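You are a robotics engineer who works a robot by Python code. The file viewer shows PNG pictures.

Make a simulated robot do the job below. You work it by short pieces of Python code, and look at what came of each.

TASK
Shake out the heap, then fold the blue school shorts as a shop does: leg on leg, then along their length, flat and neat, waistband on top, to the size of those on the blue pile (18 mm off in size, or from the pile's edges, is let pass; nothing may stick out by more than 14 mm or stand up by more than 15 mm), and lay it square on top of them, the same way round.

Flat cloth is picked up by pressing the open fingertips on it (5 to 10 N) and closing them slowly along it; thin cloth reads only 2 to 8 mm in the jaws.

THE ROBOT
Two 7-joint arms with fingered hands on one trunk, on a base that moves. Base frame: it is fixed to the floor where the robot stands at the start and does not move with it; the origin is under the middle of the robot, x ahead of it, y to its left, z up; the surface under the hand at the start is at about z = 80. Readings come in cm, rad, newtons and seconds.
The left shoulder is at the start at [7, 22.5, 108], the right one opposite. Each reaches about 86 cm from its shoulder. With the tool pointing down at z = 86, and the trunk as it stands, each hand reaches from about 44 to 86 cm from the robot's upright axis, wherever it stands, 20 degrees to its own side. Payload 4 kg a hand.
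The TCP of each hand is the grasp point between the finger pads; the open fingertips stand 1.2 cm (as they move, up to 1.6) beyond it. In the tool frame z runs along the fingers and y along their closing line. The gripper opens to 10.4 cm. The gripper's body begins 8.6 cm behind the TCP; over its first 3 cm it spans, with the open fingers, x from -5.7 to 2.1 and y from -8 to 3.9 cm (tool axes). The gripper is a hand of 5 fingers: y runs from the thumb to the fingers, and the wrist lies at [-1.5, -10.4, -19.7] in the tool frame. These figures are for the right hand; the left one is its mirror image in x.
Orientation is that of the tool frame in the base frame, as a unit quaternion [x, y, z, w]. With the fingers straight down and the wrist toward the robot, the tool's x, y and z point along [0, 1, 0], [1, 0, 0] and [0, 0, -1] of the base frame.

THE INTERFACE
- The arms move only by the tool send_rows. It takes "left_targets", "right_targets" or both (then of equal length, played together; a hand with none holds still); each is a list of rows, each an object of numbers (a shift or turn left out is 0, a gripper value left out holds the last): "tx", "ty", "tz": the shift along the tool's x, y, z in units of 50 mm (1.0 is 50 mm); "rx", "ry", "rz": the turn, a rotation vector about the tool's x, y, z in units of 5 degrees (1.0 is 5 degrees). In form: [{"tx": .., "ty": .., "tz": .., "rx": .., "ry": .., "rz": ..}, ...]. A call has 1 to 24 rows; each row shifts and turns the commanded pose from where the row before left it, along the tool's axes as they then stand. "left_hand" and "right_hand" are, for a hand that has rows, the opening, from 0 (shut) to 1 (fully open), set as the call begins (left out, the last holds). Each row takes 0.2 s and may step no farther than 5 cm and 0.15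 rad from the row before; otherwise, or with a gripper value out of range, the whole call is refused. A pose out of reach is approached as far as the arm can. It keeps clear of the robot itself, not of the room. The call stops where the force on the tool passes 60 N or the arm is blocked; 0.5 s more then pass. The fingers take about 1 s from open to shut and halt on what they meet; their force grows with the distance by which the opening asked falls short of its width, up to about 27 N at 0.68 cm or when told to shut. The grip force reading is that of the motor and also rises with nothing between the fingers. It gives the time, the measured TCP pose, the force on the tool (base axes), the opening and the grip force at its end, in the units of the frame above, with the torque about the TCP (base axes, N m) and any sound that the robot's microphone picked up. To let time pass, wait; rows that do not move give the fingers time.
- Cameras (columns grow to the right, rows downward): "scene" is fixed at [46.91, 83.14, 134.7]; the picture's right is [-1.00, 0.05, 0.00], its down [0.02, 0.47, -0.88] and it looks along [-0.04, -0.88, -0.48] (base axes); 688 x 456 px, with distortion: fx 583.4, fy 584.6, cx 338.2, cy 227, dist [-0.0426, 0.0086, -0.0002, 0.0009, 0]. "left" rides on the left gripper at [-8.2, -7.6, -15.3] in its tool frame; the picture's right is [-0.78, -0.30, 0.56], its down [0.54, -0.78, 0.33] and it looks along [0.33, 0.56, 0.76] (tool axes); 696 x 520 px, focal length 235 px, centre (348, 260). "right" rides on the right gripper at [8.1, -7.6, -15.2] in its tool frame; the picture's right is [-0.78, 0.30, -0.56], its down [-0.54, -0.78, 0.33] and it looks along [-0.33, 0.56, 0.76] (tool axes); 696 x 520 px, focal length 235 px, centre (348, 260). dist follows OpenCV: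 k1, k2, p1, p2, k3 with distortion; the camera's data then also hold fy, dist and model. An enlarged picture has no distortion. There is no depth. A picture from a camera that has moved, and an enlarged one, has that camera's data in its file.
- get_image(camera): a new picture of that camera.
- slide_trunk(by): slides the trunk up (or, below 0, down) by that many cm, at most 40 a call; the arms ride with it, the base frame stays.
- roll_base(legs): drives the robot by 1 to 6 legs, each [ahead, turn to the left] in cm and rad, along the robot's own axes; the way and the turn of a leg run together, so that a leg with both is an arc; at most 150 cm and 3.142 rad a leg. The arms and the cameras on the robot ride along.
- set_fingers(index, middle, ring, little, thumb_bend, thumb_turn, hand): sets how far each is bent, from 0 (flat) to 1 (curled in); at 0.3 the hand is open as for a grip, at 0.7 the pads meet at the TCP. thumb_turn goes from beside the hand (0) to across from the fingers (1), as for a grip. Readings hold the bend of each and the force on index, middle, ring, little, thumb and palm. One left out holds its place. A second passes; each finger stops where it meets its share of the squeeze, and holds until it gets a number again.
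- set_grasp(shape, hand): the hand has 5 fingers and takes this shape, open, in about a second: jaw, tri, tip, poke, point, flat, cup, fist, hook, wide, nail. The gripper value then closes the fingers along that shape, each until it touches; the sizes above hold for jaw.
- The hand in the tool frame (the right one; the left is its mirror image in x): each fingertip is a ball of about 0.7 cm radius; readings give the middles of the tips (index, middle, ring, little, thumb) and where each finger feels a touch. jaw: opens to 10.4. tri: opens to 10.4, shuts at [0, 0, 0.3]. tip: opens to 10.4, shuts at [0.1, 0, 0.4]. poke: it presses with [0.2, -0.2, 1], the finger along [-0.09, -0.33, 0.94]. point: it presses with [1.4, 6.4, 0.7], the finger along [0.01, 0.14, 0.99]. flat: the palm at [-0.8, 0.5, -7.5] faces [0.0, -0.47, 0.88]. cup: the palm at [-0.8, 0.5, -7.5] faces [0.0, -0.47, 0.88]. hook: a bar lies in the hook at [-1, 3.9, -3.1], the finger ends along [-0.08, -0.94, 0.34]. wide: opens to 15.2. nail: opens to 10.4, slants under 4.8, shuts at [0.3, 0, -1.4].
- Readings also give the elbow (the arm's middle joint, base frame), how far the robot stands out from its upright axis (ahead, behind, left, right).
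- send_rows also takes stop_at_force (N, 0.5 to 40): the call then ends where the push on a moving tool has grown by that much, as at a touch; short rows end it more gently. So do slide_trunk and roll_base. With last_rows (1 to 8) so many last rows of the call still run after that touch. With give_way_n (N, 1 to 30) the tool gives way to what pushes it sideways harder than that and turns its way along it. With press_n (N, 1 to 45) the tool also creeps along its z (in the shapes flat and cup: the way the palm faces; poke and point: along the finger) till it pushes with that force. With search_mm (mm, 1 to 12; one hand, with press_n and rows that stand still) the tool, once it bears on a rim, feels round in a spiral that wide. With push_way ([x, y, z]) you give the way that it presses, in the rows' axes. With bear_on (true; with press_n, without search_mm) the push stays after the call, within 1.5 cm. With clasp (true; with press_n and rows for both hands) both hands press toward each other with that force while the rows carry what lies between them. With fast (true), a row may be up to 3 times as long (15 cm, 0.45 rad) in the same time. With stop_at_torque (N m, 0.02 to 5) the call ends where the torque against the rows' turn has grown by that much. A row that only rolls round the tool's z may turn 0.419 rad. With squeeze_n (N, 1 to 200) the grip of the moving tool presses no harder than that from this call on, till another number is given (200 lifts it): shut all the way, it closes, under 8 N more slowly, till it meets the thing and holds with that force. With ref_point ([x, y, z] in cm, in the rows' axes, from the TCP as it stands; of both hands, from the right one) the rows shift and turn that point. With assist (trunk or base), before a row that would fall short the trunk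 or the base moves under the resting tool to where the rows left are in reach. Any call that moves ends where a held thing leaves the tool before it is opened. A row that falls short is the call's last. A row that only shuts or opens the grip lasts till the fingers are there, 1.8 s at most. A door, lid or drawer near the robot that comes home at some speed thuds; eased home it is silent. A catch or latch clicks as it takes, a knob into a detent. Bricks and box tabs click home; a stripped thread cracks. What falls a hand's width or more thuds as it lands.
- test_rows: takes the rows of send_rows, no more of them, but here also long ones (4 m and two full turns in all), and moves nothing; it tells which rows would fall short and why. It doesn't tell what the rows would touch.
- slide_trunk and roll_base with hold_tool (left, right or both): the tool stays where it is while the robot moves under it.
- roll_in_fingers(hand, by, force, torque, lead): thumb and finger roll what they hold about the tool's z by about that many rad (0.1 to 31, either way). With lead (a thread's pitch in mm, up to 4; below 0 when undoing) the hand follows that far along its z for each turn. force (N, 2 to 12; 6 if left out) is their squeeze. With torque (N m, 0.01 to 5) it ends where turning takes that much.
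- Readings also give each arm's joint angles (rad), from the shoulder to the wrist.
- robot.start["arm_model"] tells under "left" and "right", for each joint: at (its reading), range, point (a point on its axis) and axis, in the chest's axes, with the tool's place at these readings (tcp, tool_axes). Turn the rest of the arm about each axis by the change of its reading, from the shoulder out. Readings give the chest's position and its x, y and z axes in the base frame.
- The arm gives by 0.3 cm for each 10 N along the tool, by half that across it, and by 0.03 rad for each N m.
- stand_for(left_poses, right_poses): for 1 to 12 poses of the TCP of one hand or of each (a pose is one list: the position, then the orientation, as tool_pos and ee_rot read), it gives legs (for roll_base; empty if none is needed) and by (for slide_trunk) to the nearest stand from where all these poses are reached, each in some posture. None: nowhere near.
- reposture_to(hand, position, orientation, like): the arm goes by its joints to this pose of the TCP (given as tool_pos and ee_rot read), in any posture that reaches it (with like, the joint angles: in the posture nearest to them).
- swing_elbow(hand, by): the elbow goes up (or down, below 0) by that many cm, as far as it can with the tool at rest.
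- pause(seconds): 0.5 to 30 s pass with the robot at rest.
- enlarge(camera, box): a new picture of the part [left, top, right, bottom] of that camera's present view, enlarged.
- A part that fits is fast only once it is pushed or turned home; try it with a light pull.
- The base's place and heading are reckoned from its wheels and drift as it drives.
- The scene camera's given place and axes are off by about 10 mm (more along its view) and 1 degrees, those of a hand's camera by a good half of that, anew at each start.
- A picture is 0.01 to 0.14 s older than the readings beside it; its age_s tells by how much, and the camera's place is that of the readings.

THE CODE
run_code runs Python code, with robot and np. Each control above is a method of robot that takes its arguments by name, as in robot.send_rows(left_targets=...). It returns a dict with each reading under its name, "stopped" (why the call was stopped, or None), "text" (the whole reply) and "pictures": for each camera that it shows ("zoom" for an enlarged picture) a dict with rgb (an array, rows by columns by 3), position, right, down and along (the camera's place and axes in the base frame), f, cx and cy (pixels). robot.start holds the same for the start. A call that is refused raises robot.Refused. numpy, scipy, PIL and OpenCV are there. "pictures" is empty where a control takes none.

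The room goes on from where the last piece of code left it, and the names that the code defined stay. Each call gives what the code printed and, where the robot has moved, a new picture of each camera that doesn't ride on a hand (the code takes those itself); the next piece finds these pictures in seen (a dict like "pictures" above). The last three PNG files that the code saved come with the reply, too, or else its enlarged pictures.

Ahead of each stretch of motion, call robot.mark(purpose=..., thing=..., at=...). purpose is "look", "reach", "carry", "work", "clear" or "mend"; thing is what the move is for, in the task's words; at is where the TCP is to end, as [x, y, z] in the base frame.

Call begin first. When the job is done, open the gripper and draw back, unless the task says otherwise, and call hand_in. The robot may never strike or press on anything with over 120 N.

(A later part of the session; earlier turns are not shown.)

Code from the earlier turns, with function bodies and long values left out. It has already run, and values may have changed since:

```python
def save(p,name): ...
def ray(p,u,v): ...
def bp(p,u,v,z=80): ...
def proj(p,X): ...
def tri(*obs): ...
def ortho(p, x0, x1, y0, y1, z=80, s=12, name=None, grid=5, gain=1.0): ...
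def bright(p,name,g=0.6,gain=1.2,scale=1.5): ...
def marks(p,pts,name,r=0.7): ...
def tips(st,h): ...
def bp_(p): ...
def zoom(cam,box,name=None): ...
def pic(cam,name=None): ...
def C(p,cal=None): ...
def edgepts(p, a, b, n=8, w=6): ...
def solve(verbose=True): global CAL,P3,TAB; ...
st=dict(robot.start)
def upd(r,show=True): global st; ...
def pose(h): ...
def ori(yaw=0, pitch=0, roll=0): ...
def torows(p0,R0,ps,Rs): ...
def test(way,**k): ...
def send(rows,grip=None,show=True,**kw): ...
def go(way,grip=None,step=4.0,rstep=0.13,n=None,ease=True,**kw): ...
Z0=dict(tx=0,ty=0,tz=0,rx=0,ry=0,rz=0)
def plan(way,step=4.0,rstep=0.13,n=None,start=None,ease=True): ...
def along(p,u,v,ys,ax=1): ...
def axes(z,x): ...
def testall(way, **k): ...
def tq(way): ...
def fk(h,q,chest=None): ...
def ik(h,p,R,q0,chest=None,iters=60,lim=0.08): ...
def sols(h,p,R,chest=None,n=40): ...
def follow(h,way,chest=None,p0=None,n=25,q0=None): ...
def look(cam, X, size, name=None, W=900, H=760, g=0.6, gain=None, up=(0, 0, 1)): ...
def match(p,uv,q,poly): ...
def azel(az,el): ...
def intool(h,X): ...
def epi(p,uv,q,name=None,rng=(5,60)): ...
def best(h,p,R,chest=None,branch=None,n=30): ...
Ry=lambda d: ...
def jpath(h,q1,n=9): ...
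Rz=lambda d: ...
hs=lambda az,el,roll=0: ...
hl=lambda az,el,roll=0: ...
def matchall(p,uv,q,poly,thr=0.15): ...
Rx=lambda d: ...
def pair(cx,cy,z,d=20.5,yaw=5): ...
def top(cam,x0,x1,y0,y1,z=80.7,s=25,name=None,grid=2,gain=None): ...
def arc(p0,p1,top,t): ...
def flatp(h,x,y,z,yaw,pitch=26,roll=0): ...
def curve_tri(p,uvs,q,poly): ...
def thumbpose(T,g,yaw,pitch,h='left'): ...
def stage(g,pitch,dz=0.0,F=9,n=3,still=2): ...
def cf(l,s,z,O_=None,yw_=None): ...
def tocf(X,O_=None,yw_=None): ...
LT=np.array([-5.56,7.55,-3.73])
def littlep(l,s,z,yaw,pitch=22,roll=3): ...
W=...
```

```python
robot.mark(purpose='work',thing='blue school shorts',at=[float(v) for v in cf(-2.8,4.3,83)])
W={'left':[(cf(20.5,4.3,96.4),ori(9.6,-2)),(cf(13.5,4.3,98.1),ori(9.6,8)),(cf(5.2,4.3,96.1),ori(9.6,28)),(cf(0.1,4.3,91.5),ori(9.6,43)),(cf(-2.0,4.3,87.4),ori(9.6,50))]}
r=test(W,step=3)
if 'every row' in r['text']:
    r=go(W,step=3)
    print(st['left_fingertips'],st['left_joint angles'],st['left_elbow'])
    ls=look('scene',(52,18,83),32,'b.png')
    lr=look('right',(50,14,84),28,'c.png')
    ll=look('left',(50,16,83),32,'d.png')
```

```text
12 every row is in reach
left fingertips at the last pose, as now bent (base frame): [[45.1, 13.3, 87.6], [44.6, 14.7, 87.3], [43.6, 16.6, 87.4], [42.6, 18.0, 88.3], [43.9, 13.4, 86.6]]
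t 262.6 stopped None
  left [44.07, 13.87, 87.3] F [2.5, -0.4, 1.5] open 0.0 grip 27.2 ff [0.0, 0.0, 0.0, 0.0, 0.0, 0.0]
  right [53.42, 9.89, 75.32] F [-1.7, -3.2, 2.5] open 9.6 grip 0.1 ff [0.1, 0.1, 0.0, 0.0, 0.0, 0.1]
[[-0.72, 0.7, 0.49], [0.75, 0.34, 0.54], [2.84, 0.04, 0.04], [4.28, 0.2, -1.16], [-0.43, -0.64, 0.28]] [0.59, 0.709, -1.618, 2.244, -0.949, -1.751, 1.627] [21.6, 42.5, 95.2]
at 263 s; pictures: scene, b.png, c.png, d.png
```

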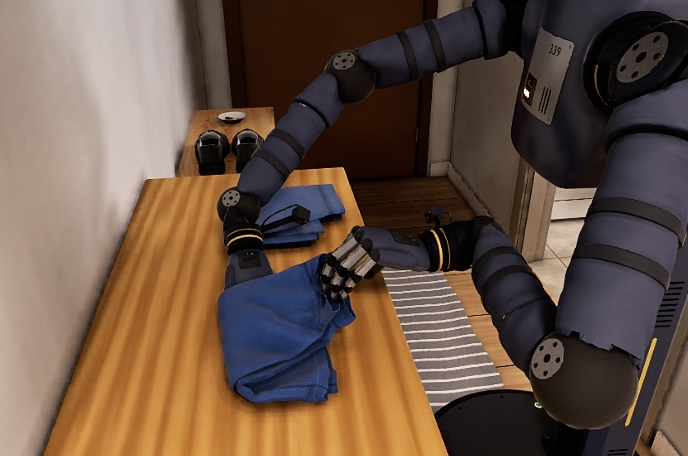

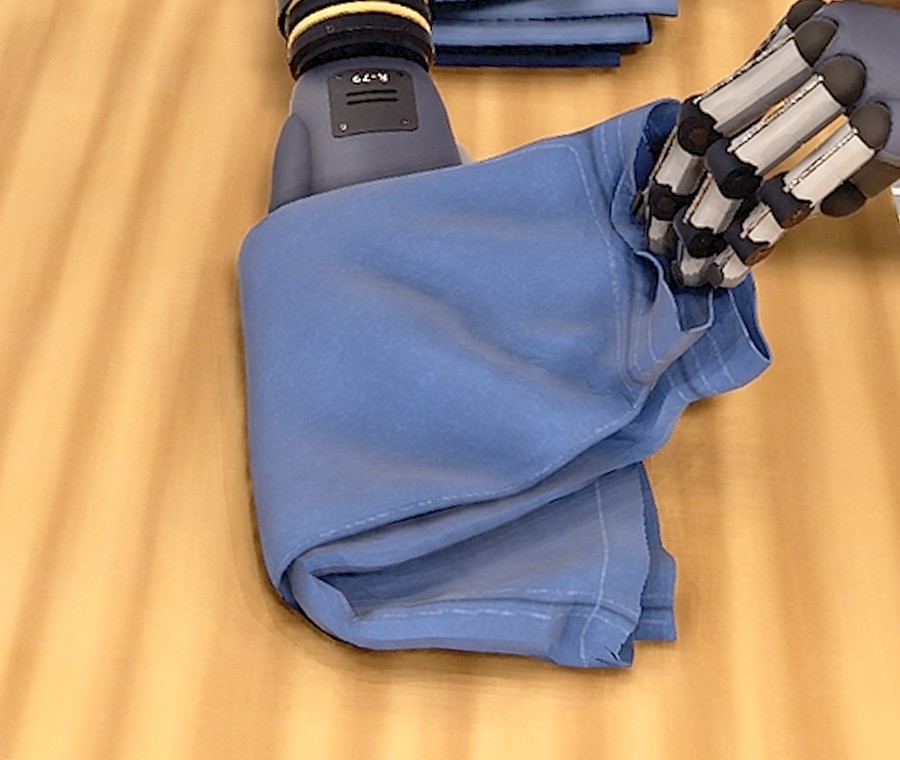

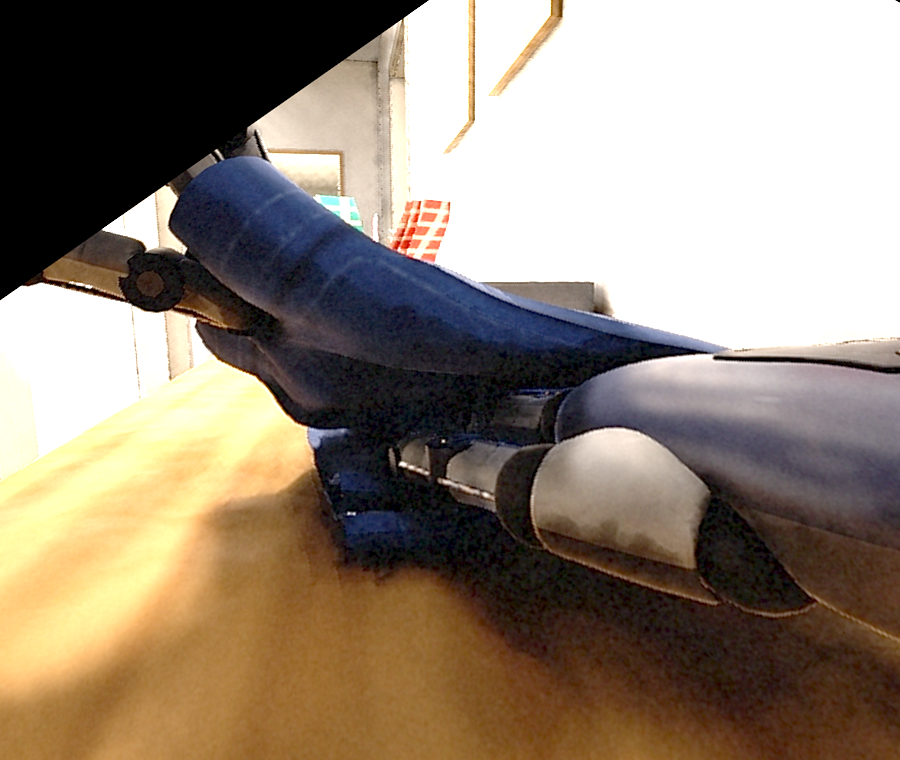

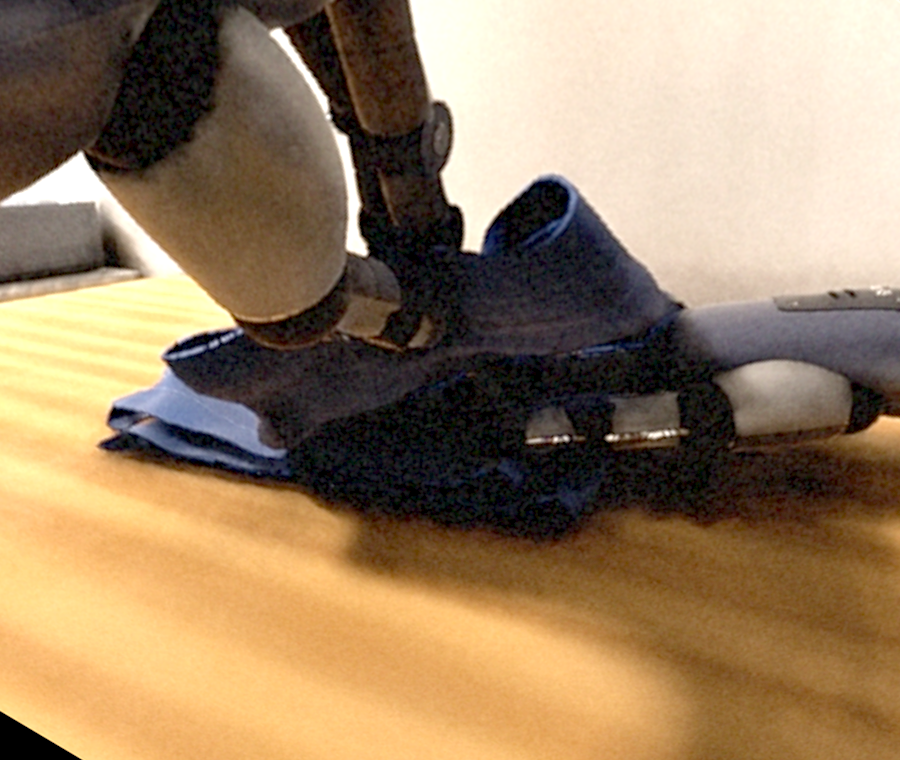

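```python
W={'right':[littlep(11.7,4.0,81.9,100),littlep(11.4,0.5,82.0,100,21),littlep(11.3,-3,82.2,100,17),littlep(11.2,-7.2,82.8,100,13),littlep(11.0,-9,87,95,13)],
   'left':[(cf(-2.0,4.3,87.3),ori(9.6,50)),(cf(-2.0,4.3,87.2),ori(9.6,50)),(cf(-2.2,4.3,86.8),ori(9.6,50)),(cf(-2.5,4.3,85.6),ori(9.6,50)),(cf(-2.8,4.3,84.3),ori(9.6,50))]}
r=test(W,step=2)
if 'every row' in r['text']:
    r=go(W,step=2)
    print(st['left_fingertips'],st['left_joint angles'],st['left_elbow'])
    ls=look('scene',(52,18,83),32,'b.png')
    lr=look('right',(50,14,83),30,'c.png')
    top('scene',36,68,2,34,z=82.3,s=26,name='d.png',grid=2)
```

```text
11 every row is in reach
left fingertips at the last pose, as now bent (base frame): [[44.3, 13.3, 84.6], [43.9, 14.6, 84.2], [42.9, 16.6, 84.4], [41.9, 17.9, 85.3], [43.2, 13.4, 83.7]]
right fingertips at the last pose, as now bent (base frame): [[52.3, 4.7, 86.6], [54.4, 6.0, 86.1], [56.7, 5.3, 86.3], [59.1, 2.9, 86.9], [49.8, 0.1, 88.1]]
t 265.3 stopped None
  left [43.37, 13.81, 84.36] F [1.7, 0.0, 1.5] open 0.0 grip 26.9 ff [0.0, 0.0, 0.1, 0.0, 0.0, 0.1]
  right [53.97, -4.01, 81.97] F [0.8, -1.6, -0.6] open 9.6 grip 0.0 ff [0.0, 0.0, 0.1, 0.0, 0.1, 0.0]
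[[-0.72, 0.7, 0.49], [0.75, 0.34, 0.54], [2.84, 0.04, 0.04], [4.28, 0.2, -1.16], [-0.43, -0.64, 0.28]] [0.541, 0.7, -1.639, 2.169, -0.998, -1.726, 1.696] [20.5, 42.3, 94.4]
at 265 s; pictures: scene, b.png, c.png, d.png
```

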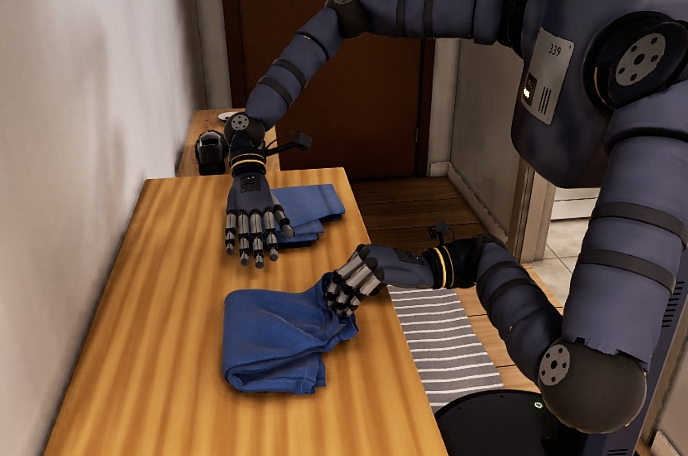

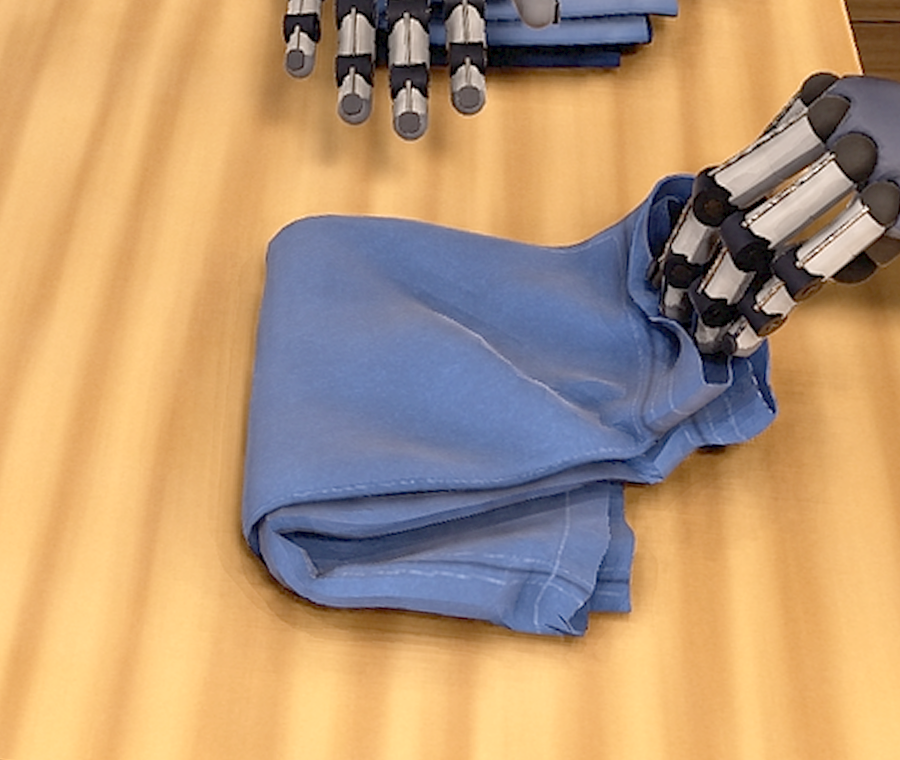

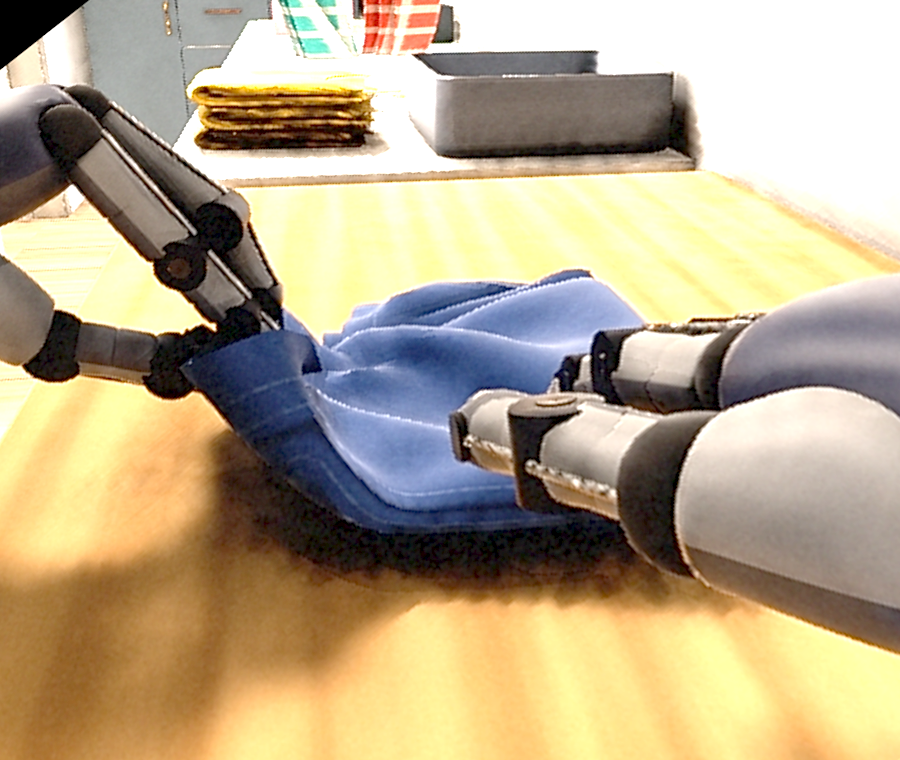

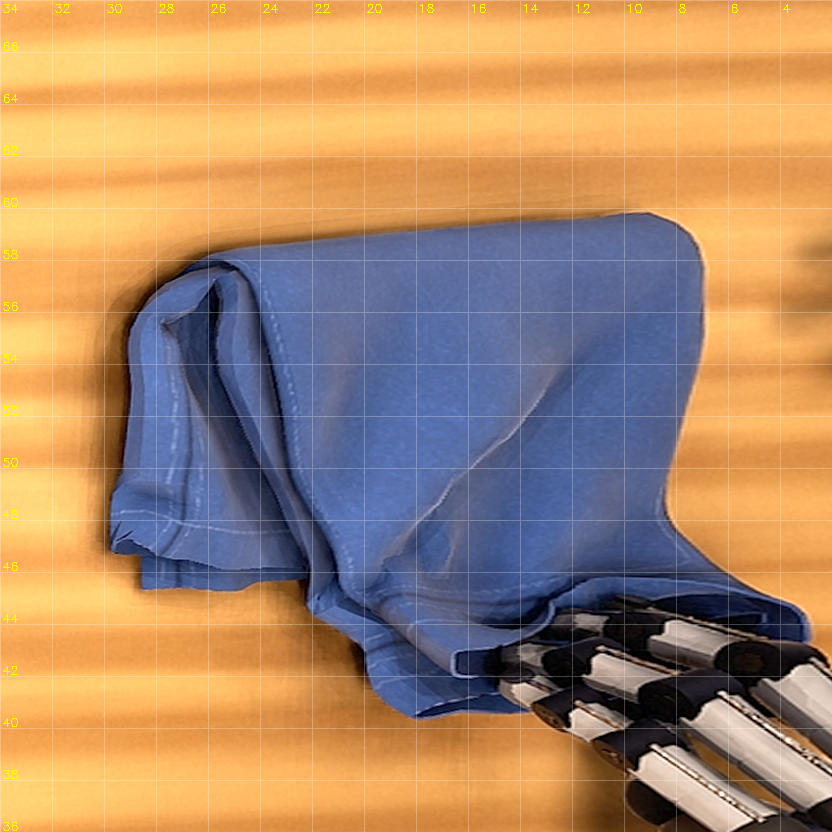

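```python
ll=look('left',(48,15,82),30,'d.png',gain=2.6)
l3=look('scene',(50,25,81),18,'b.png')
print('outer bottom hem',bp(ls,631,611,80.1),'outer top hem',bp(ls,584,633,80.5))
print('old',cf(-0.09,17.71,80.1),cf(1.6,19.16,80.5))
lr=look('right',(50,10,82),24,'c.png',gain=3)
```

```text
outer bottom hem [45.26 26.23 80.1 ] outer top hem [46.78 27.81 80.5 ]
old [43.76 27.48 80.1 ] [45.18 29.19 80.5 ]
at 265 s; pictures: d.png, b.png, c.png
```

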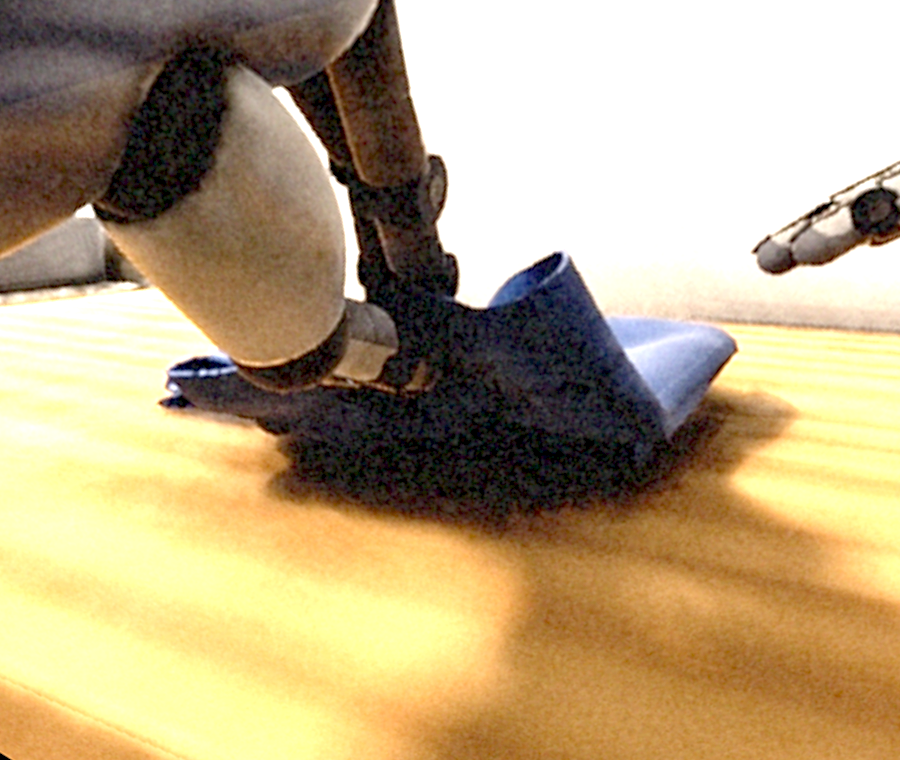

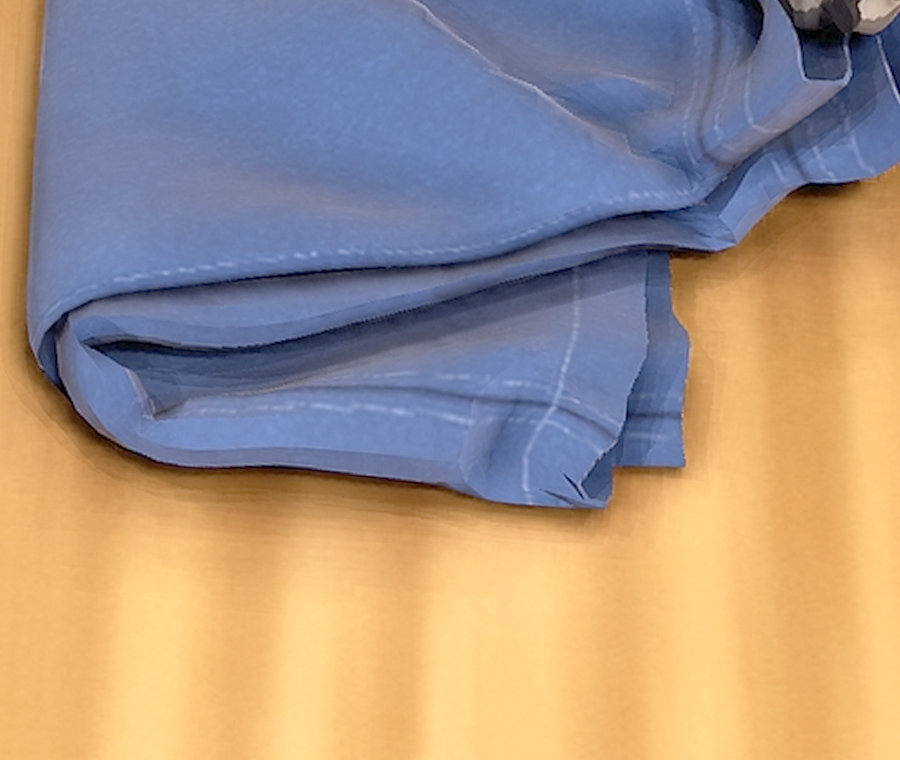

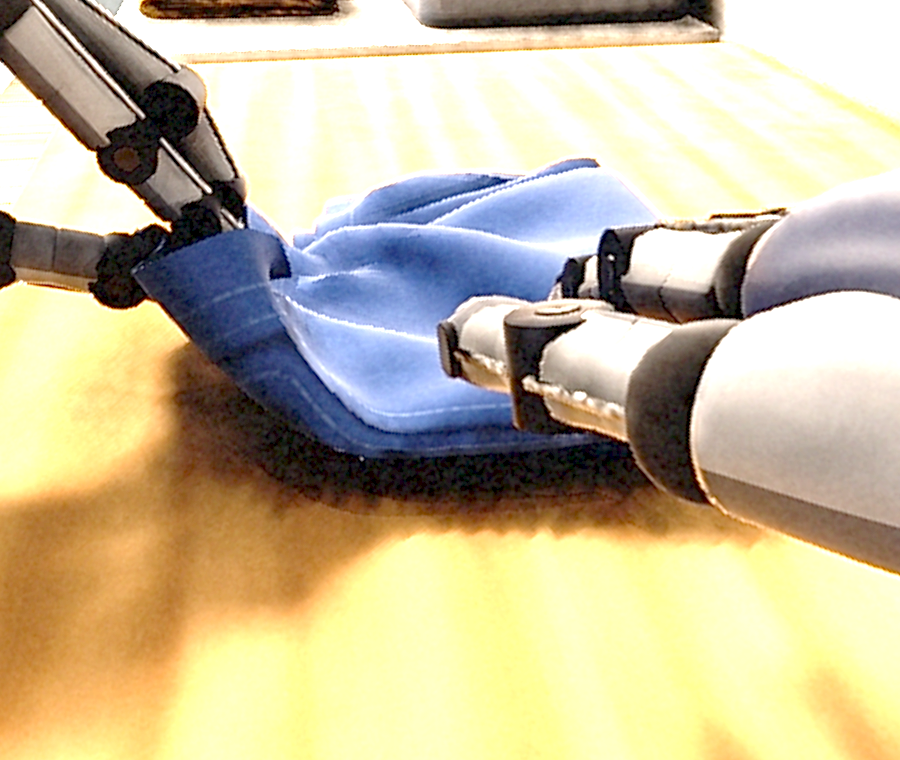

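```python
O=np.array([46.85,8.65]); yw=5.0
robot.mark(purpose='work',thing='waistband of the blue school shorts',at=[float(v) for v in cf(-3.9,4.1,82.9)])
W={'left':[(cf(-3.6,4.2,84.2),ori(4,51)),(cf(-3.9,4.1,82.9),ori(3,52))]}
r=test(W,step=0.8)
if 'every row' in r['text']:
    r=go(W,step=0.8)
    print(st['left_fingertips'],tips(st,'left').round(1))
    ls=look('scene',(52,17,83),32,'b.png')
    lr=look('right',(50,14,83),30,'c.png')
    top('scene',36,68,2,34,z=82.3,s=26,name='d.png',grid=2)
```

```text
5 every row is in reach
left fingertips at the last pose, as now bent (base frame): [[43.5, 11.7, 83.2], [43.2, 13.1, 82.8], [42.4, 15.2, 83.0], [41.5, 16.6, 83.9], [42.4, 12.0, 82.2]]
t 266.6 stopped None
  left [42.62, 12.42, 82.92] F [1.8, -0.1, 2.6] open 0.0 grip 27.2 ff [0.0, 0.0, 0.1, 0.0, 0.0, 0.0]
  right [53.98, -4.01, 81.94] F [0.2, -3.6, 0.5] open 9.6 grip 0.0 ff [0.0, 0.0, 0.0, 0.0, 0.0, 0.0]
[[-0.72, 0.7, 0.49], [0.75, 0.34, 0.54], [2.84, 0.04, 0.04], [4.28, 0.2, -1.16], [-0.43, -0.64, 0.28]] [[43.5 11.7 83.2]
 [43.2 13.2 82.9]
 [42.5 15.3 82.9]
 [41.6 16.7 83.8]
 [42.5 12.  82.2]]
at 267 s; pictures: scene, b.png, c.png, d.png
```

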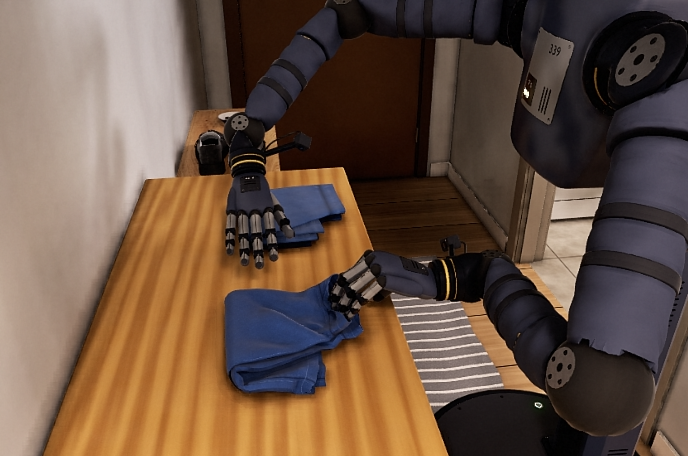

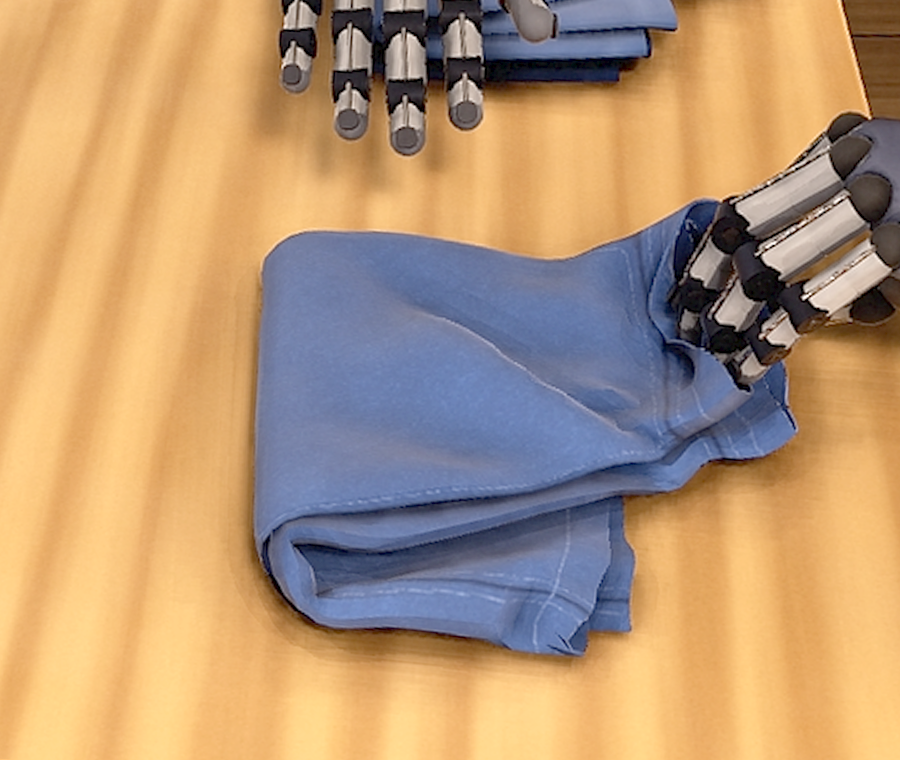

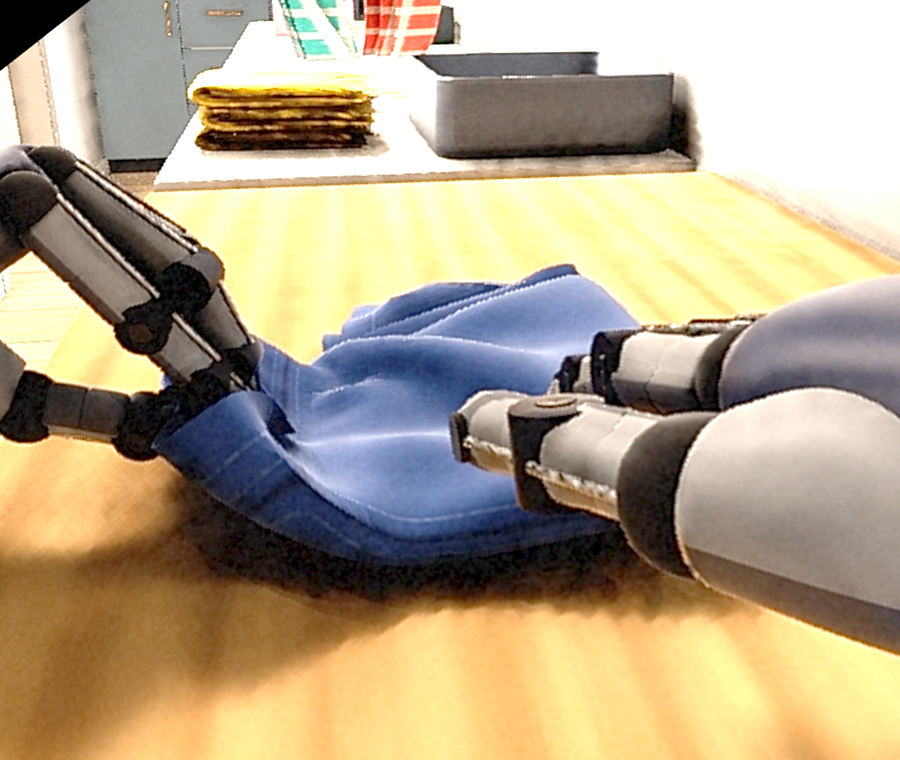

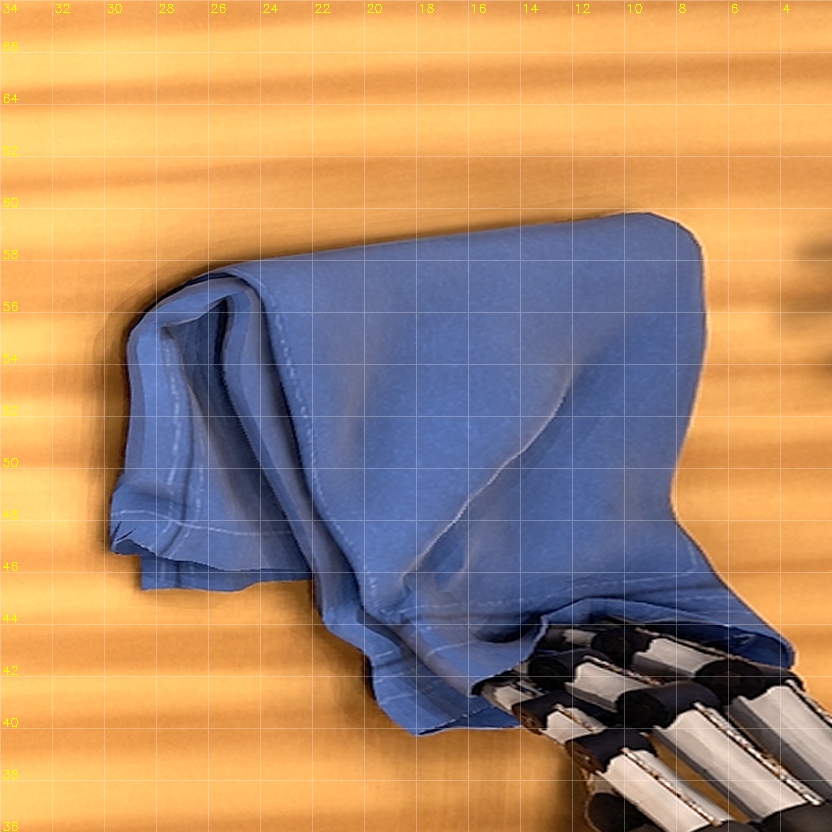

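```python
robot.mark(purpose='clear',thing='waistband of the blue school shorts',at=[60,30,98])
W1={'left':[(cf(-4.3,4.1,83.0),ori(3,52)),(cf(-7.4,4.1,83.4),ori(3,51))]}
W2={'left':[((39.6,12.6,87.3),ori(3,49)),((46,16,90.3),ori(2,44)),((53,24,93),ori(0,31)),((60,30,98),ori(-2,10))]}
print(tq({'left':W1['left']+W2['left']}))
```

```text
every row is in reach
at 267 s; pictures: scene
```

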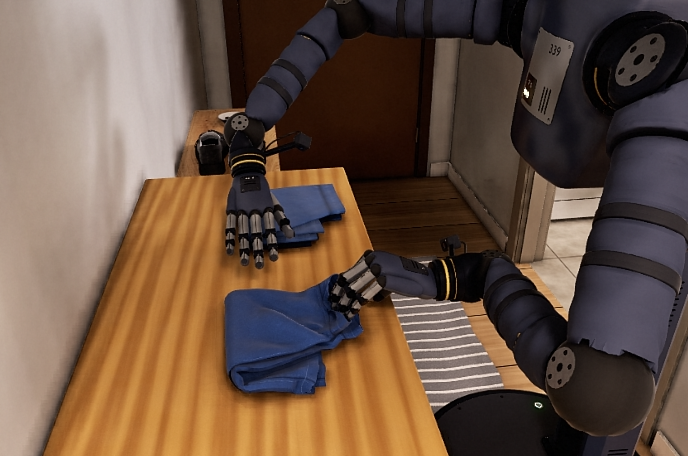

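```python
rows=plan(W1,step=1.0); rows['left']=[Z0]*2+rows['left']
r=send(rows,grip={'left':0.24})
print(tips(st,'left').round(1))
ls=look('scene',(48,15,82),30,'b.png')
lr=look('right',(48,14,82),28,'c.png')
```

```text
t 269.0 stopped None
  left [39.12, 12.04, 83.41] F [2.1, 0.1, 1.1] open 2.71 grip 0.0 ff [0.0, 0.0, 0.0, 0.1, 0.0, 0.0]
  right [53.98, -4.02, 81.95] F [1.2, -3.2, 0.3] open 9.6 grip 0.0 ff [0.1, 0.0, 0.0, 0.0, 0.0, 0.0]
[[40.7 11.5 84.6]
 [40.6 13.3 84.7]
 [40.2 14.9 85. ]
 [39.3 16.3 85.9]
 [38.  11.9 81.7]]
at 269 s; pictures: scene, b.png, c.png
```

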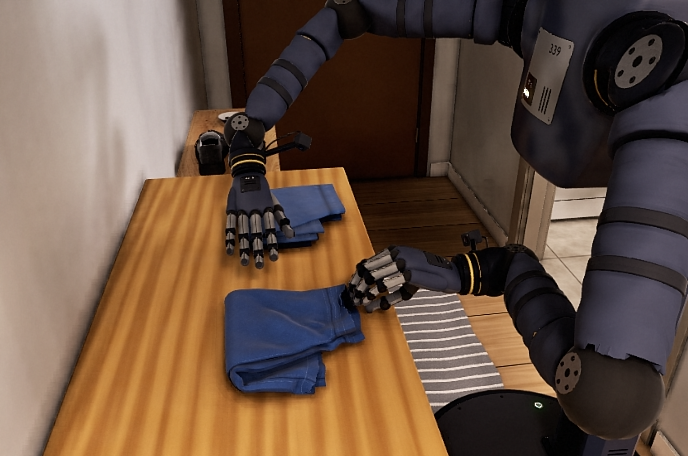

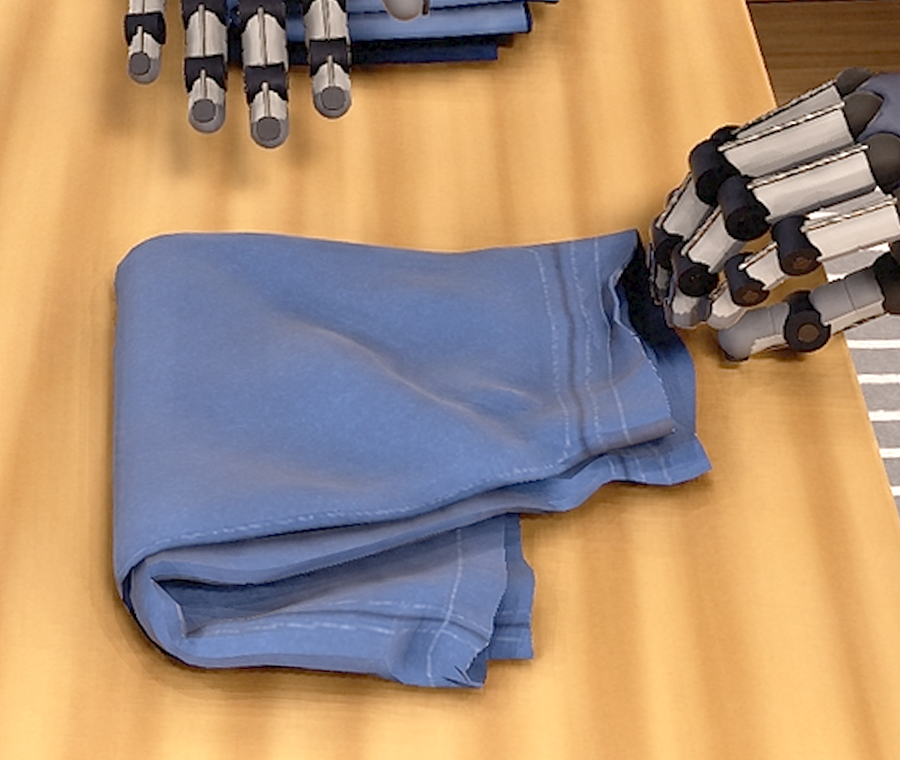

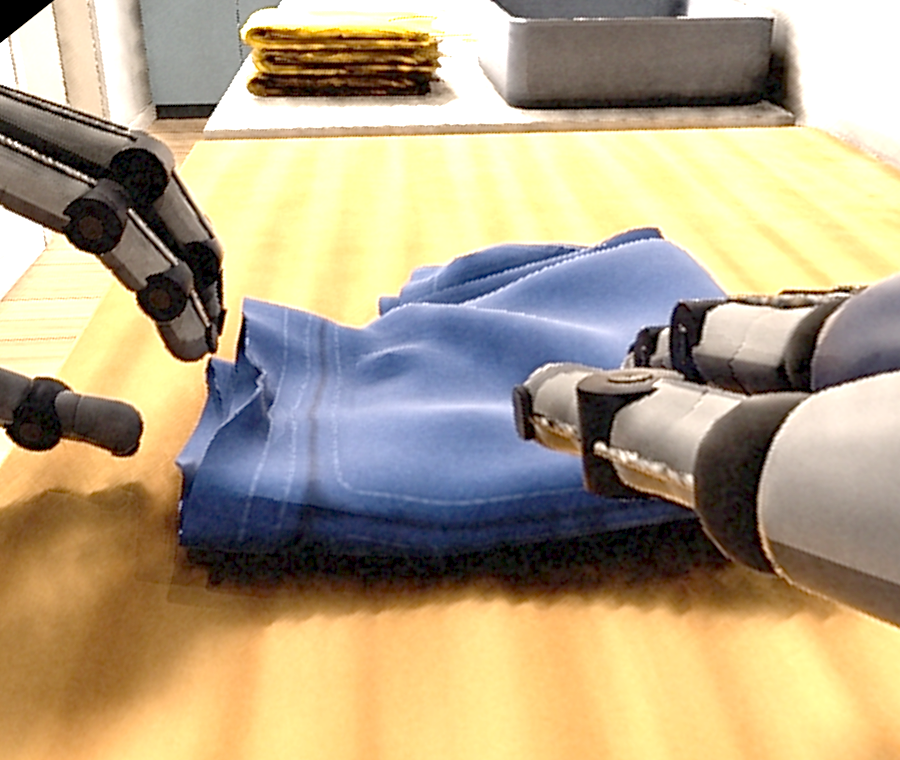

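```python
W2={'left':[((39.0,12.3,87.5),ori(3,49)),((45,15.5,91),ori(2,44)),((53,24,94),ori(0,31)),((60,30,99),ori(-2,10))]}
r=test(W2)
if 'every row' in r['text']:
    r=go(W2)
    print(st['left_joint angles'],st['left_elbow'])
    ls=look('scene',(50,17,82),30,'b.png')
    lr=look('right',(50,14,82),30)
    bright(pic('left'),'c.png')
    top('scene',36,68,2,34,z=82.3,s=26,name='d.png',grid=2)
```

```text
11 every row is in reach
left fingertips at the last pose, as now bent (base frame): [[61.9, 29.4, 98.8], [62.1, 31.1, 98.9], [62.1, 32.8, 99.2], [62.1, 34.2, 100.5], [58.0, 30.1, 98.4]]
t 271.7 stopped None
  left [59.99, 30.08, 98.91] F [1.6, 0.2, 0.1] open 2.77 grip 0.1 ff [0.0, 0.0, 0.0, 0.1, 0.0, 0.1]
  right [53.98, -4.01, 81.94] F [0.4, -4.1, 1.3] open 9.6 grip 0.1 ff [0.0, 0.1, 0.1, 0.0, 0.1, 0.0]
[1.346, 1.138, -1.312, 1.897, 0.925, -1.047, 0.843] [22.3, 51.7, 114.2]
at 272 s; pictures: scene, b.png, c.png, d.png
```

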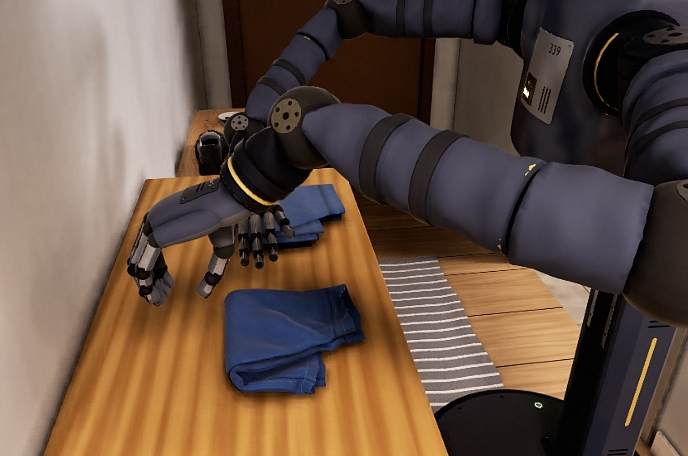

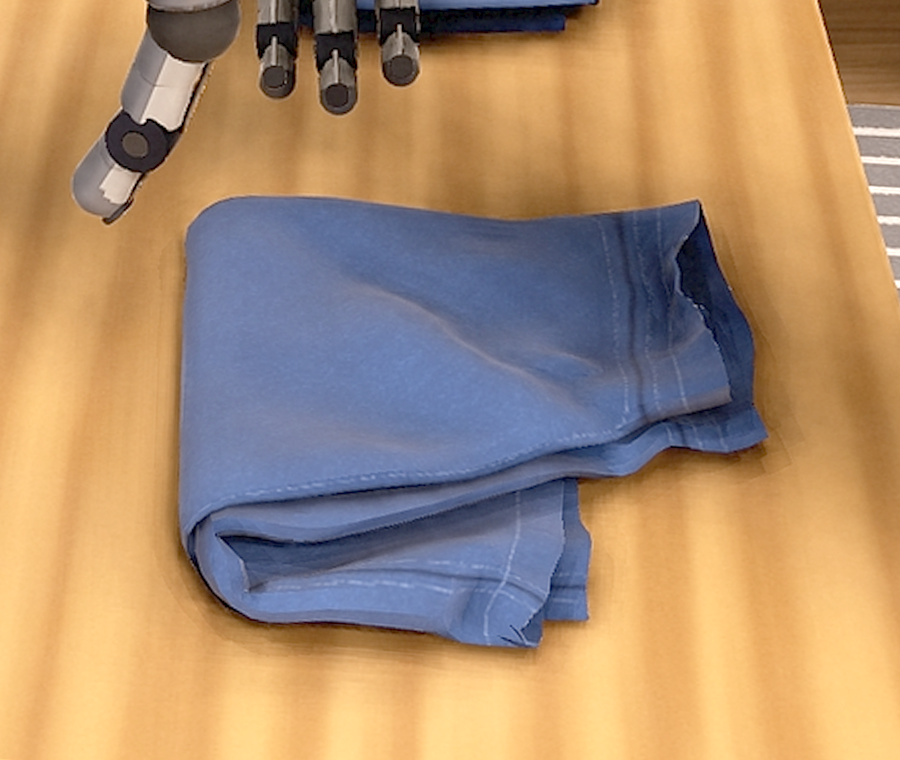

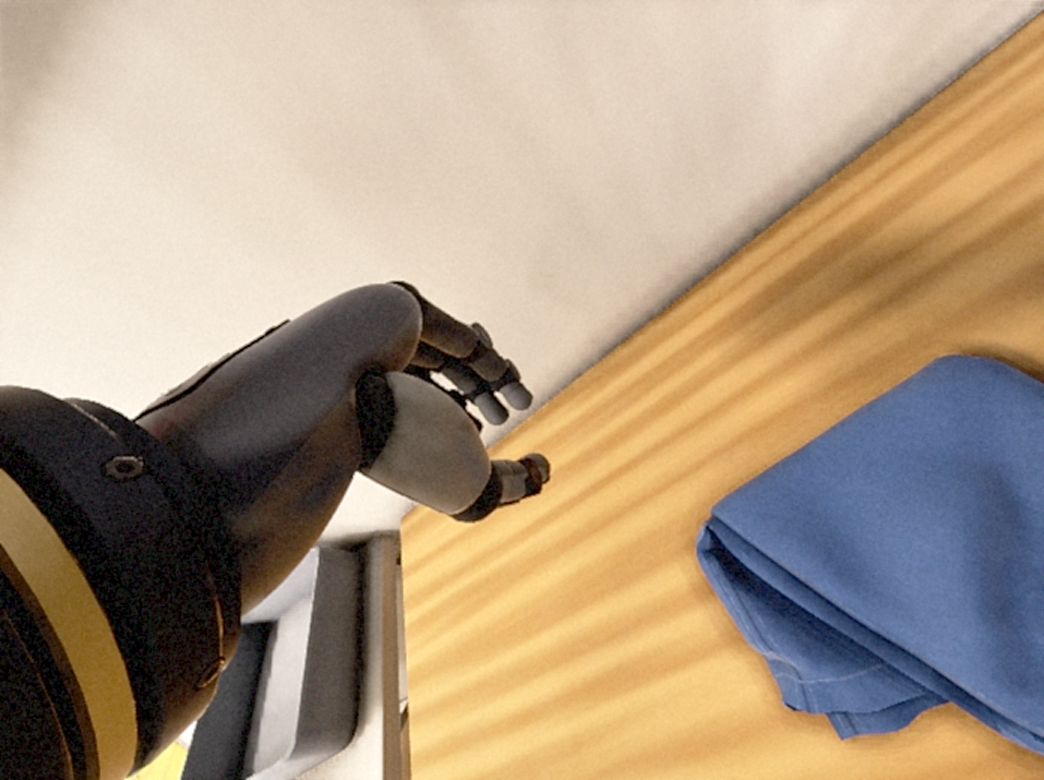

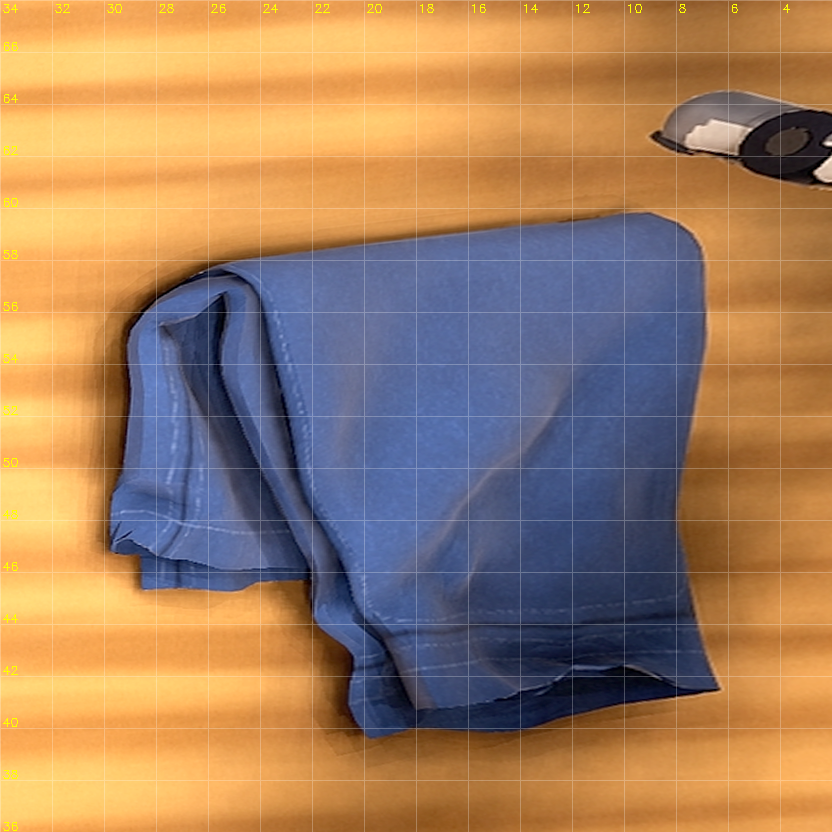

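```python
W={'right':[flatp('right',57,8,86.5,90,20),flatp('right',57.4,12.3,84,88,24),flatp('right',58.0,12.5,81.5,88,24.5)]}
robot.mark(purpose='work',thing='fold of the blue school shorts',at=[float(v) for v in flatp('right',58,12.5,80.9,88,24.5)[0]])
r=test(W,step=2.5)
if 'every row' in r['text']:
    r=go(W,step=2.5)
    r=send({'right':[Z0]*10},press_n=20)
    print(tips(st,'right').round(2),st['right_joint angles'])
    ls=look('scene',(52,15,82),32,'b.png')
    lr=look('right',(53,15,82),24,'c.png')
```

```text
9 every row is in reach
right fingertips at the last pose, as now bent (base frame): [[55.9, 17.9, 81.9], [58.3, 19.0, 81.7], [60.4, 18.0, 81.9], [62.6, 15.4, 82.0], [52.9, 13.5, 82.3]]
t 273.9 stopped None
  left [59.99, 30.04, 98.92] F [1.8, 0.0, 1.0] open 2.77 grip 0.1 ff [0.0, 0.0, 0.0, 0.0, 0.1, 0.1]
  right [56.86, 10.24, 75.66] F [-1.4, -3.0, 4.8] open 9.6 grip 0.0 ff [0.0, 0.0, 0.1, 0.0, 0.0, 0.0]
t 276.4 stopped None
  left [59.86, 30.0, 99.0] F [2.0, 0.4, 0.6] open 2.77 grip 0.1 ff [0.1, 0.0, 0.0, 0.0, 0.0, 0.1]
  right [56.77, 10.31, 74.72] F [-0.4, -3.2, 19.6] open 0.0 grip 0.1 ff [0.1, 0.1, 0.0, 0.0, 0.0, 0.0]
[[55.8  17.76 81.88]
 [58.2  19.   81.64]
 [60.27 17.82 81.26]
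 [62.43 15.24 81.31]
 [52.88 13.47 81.59]] [1.182, 0.112, -1.939, 0.785, -0.072, 0.693, 1.241]
at 276 s; pictures: scene, b.png, c.png
```

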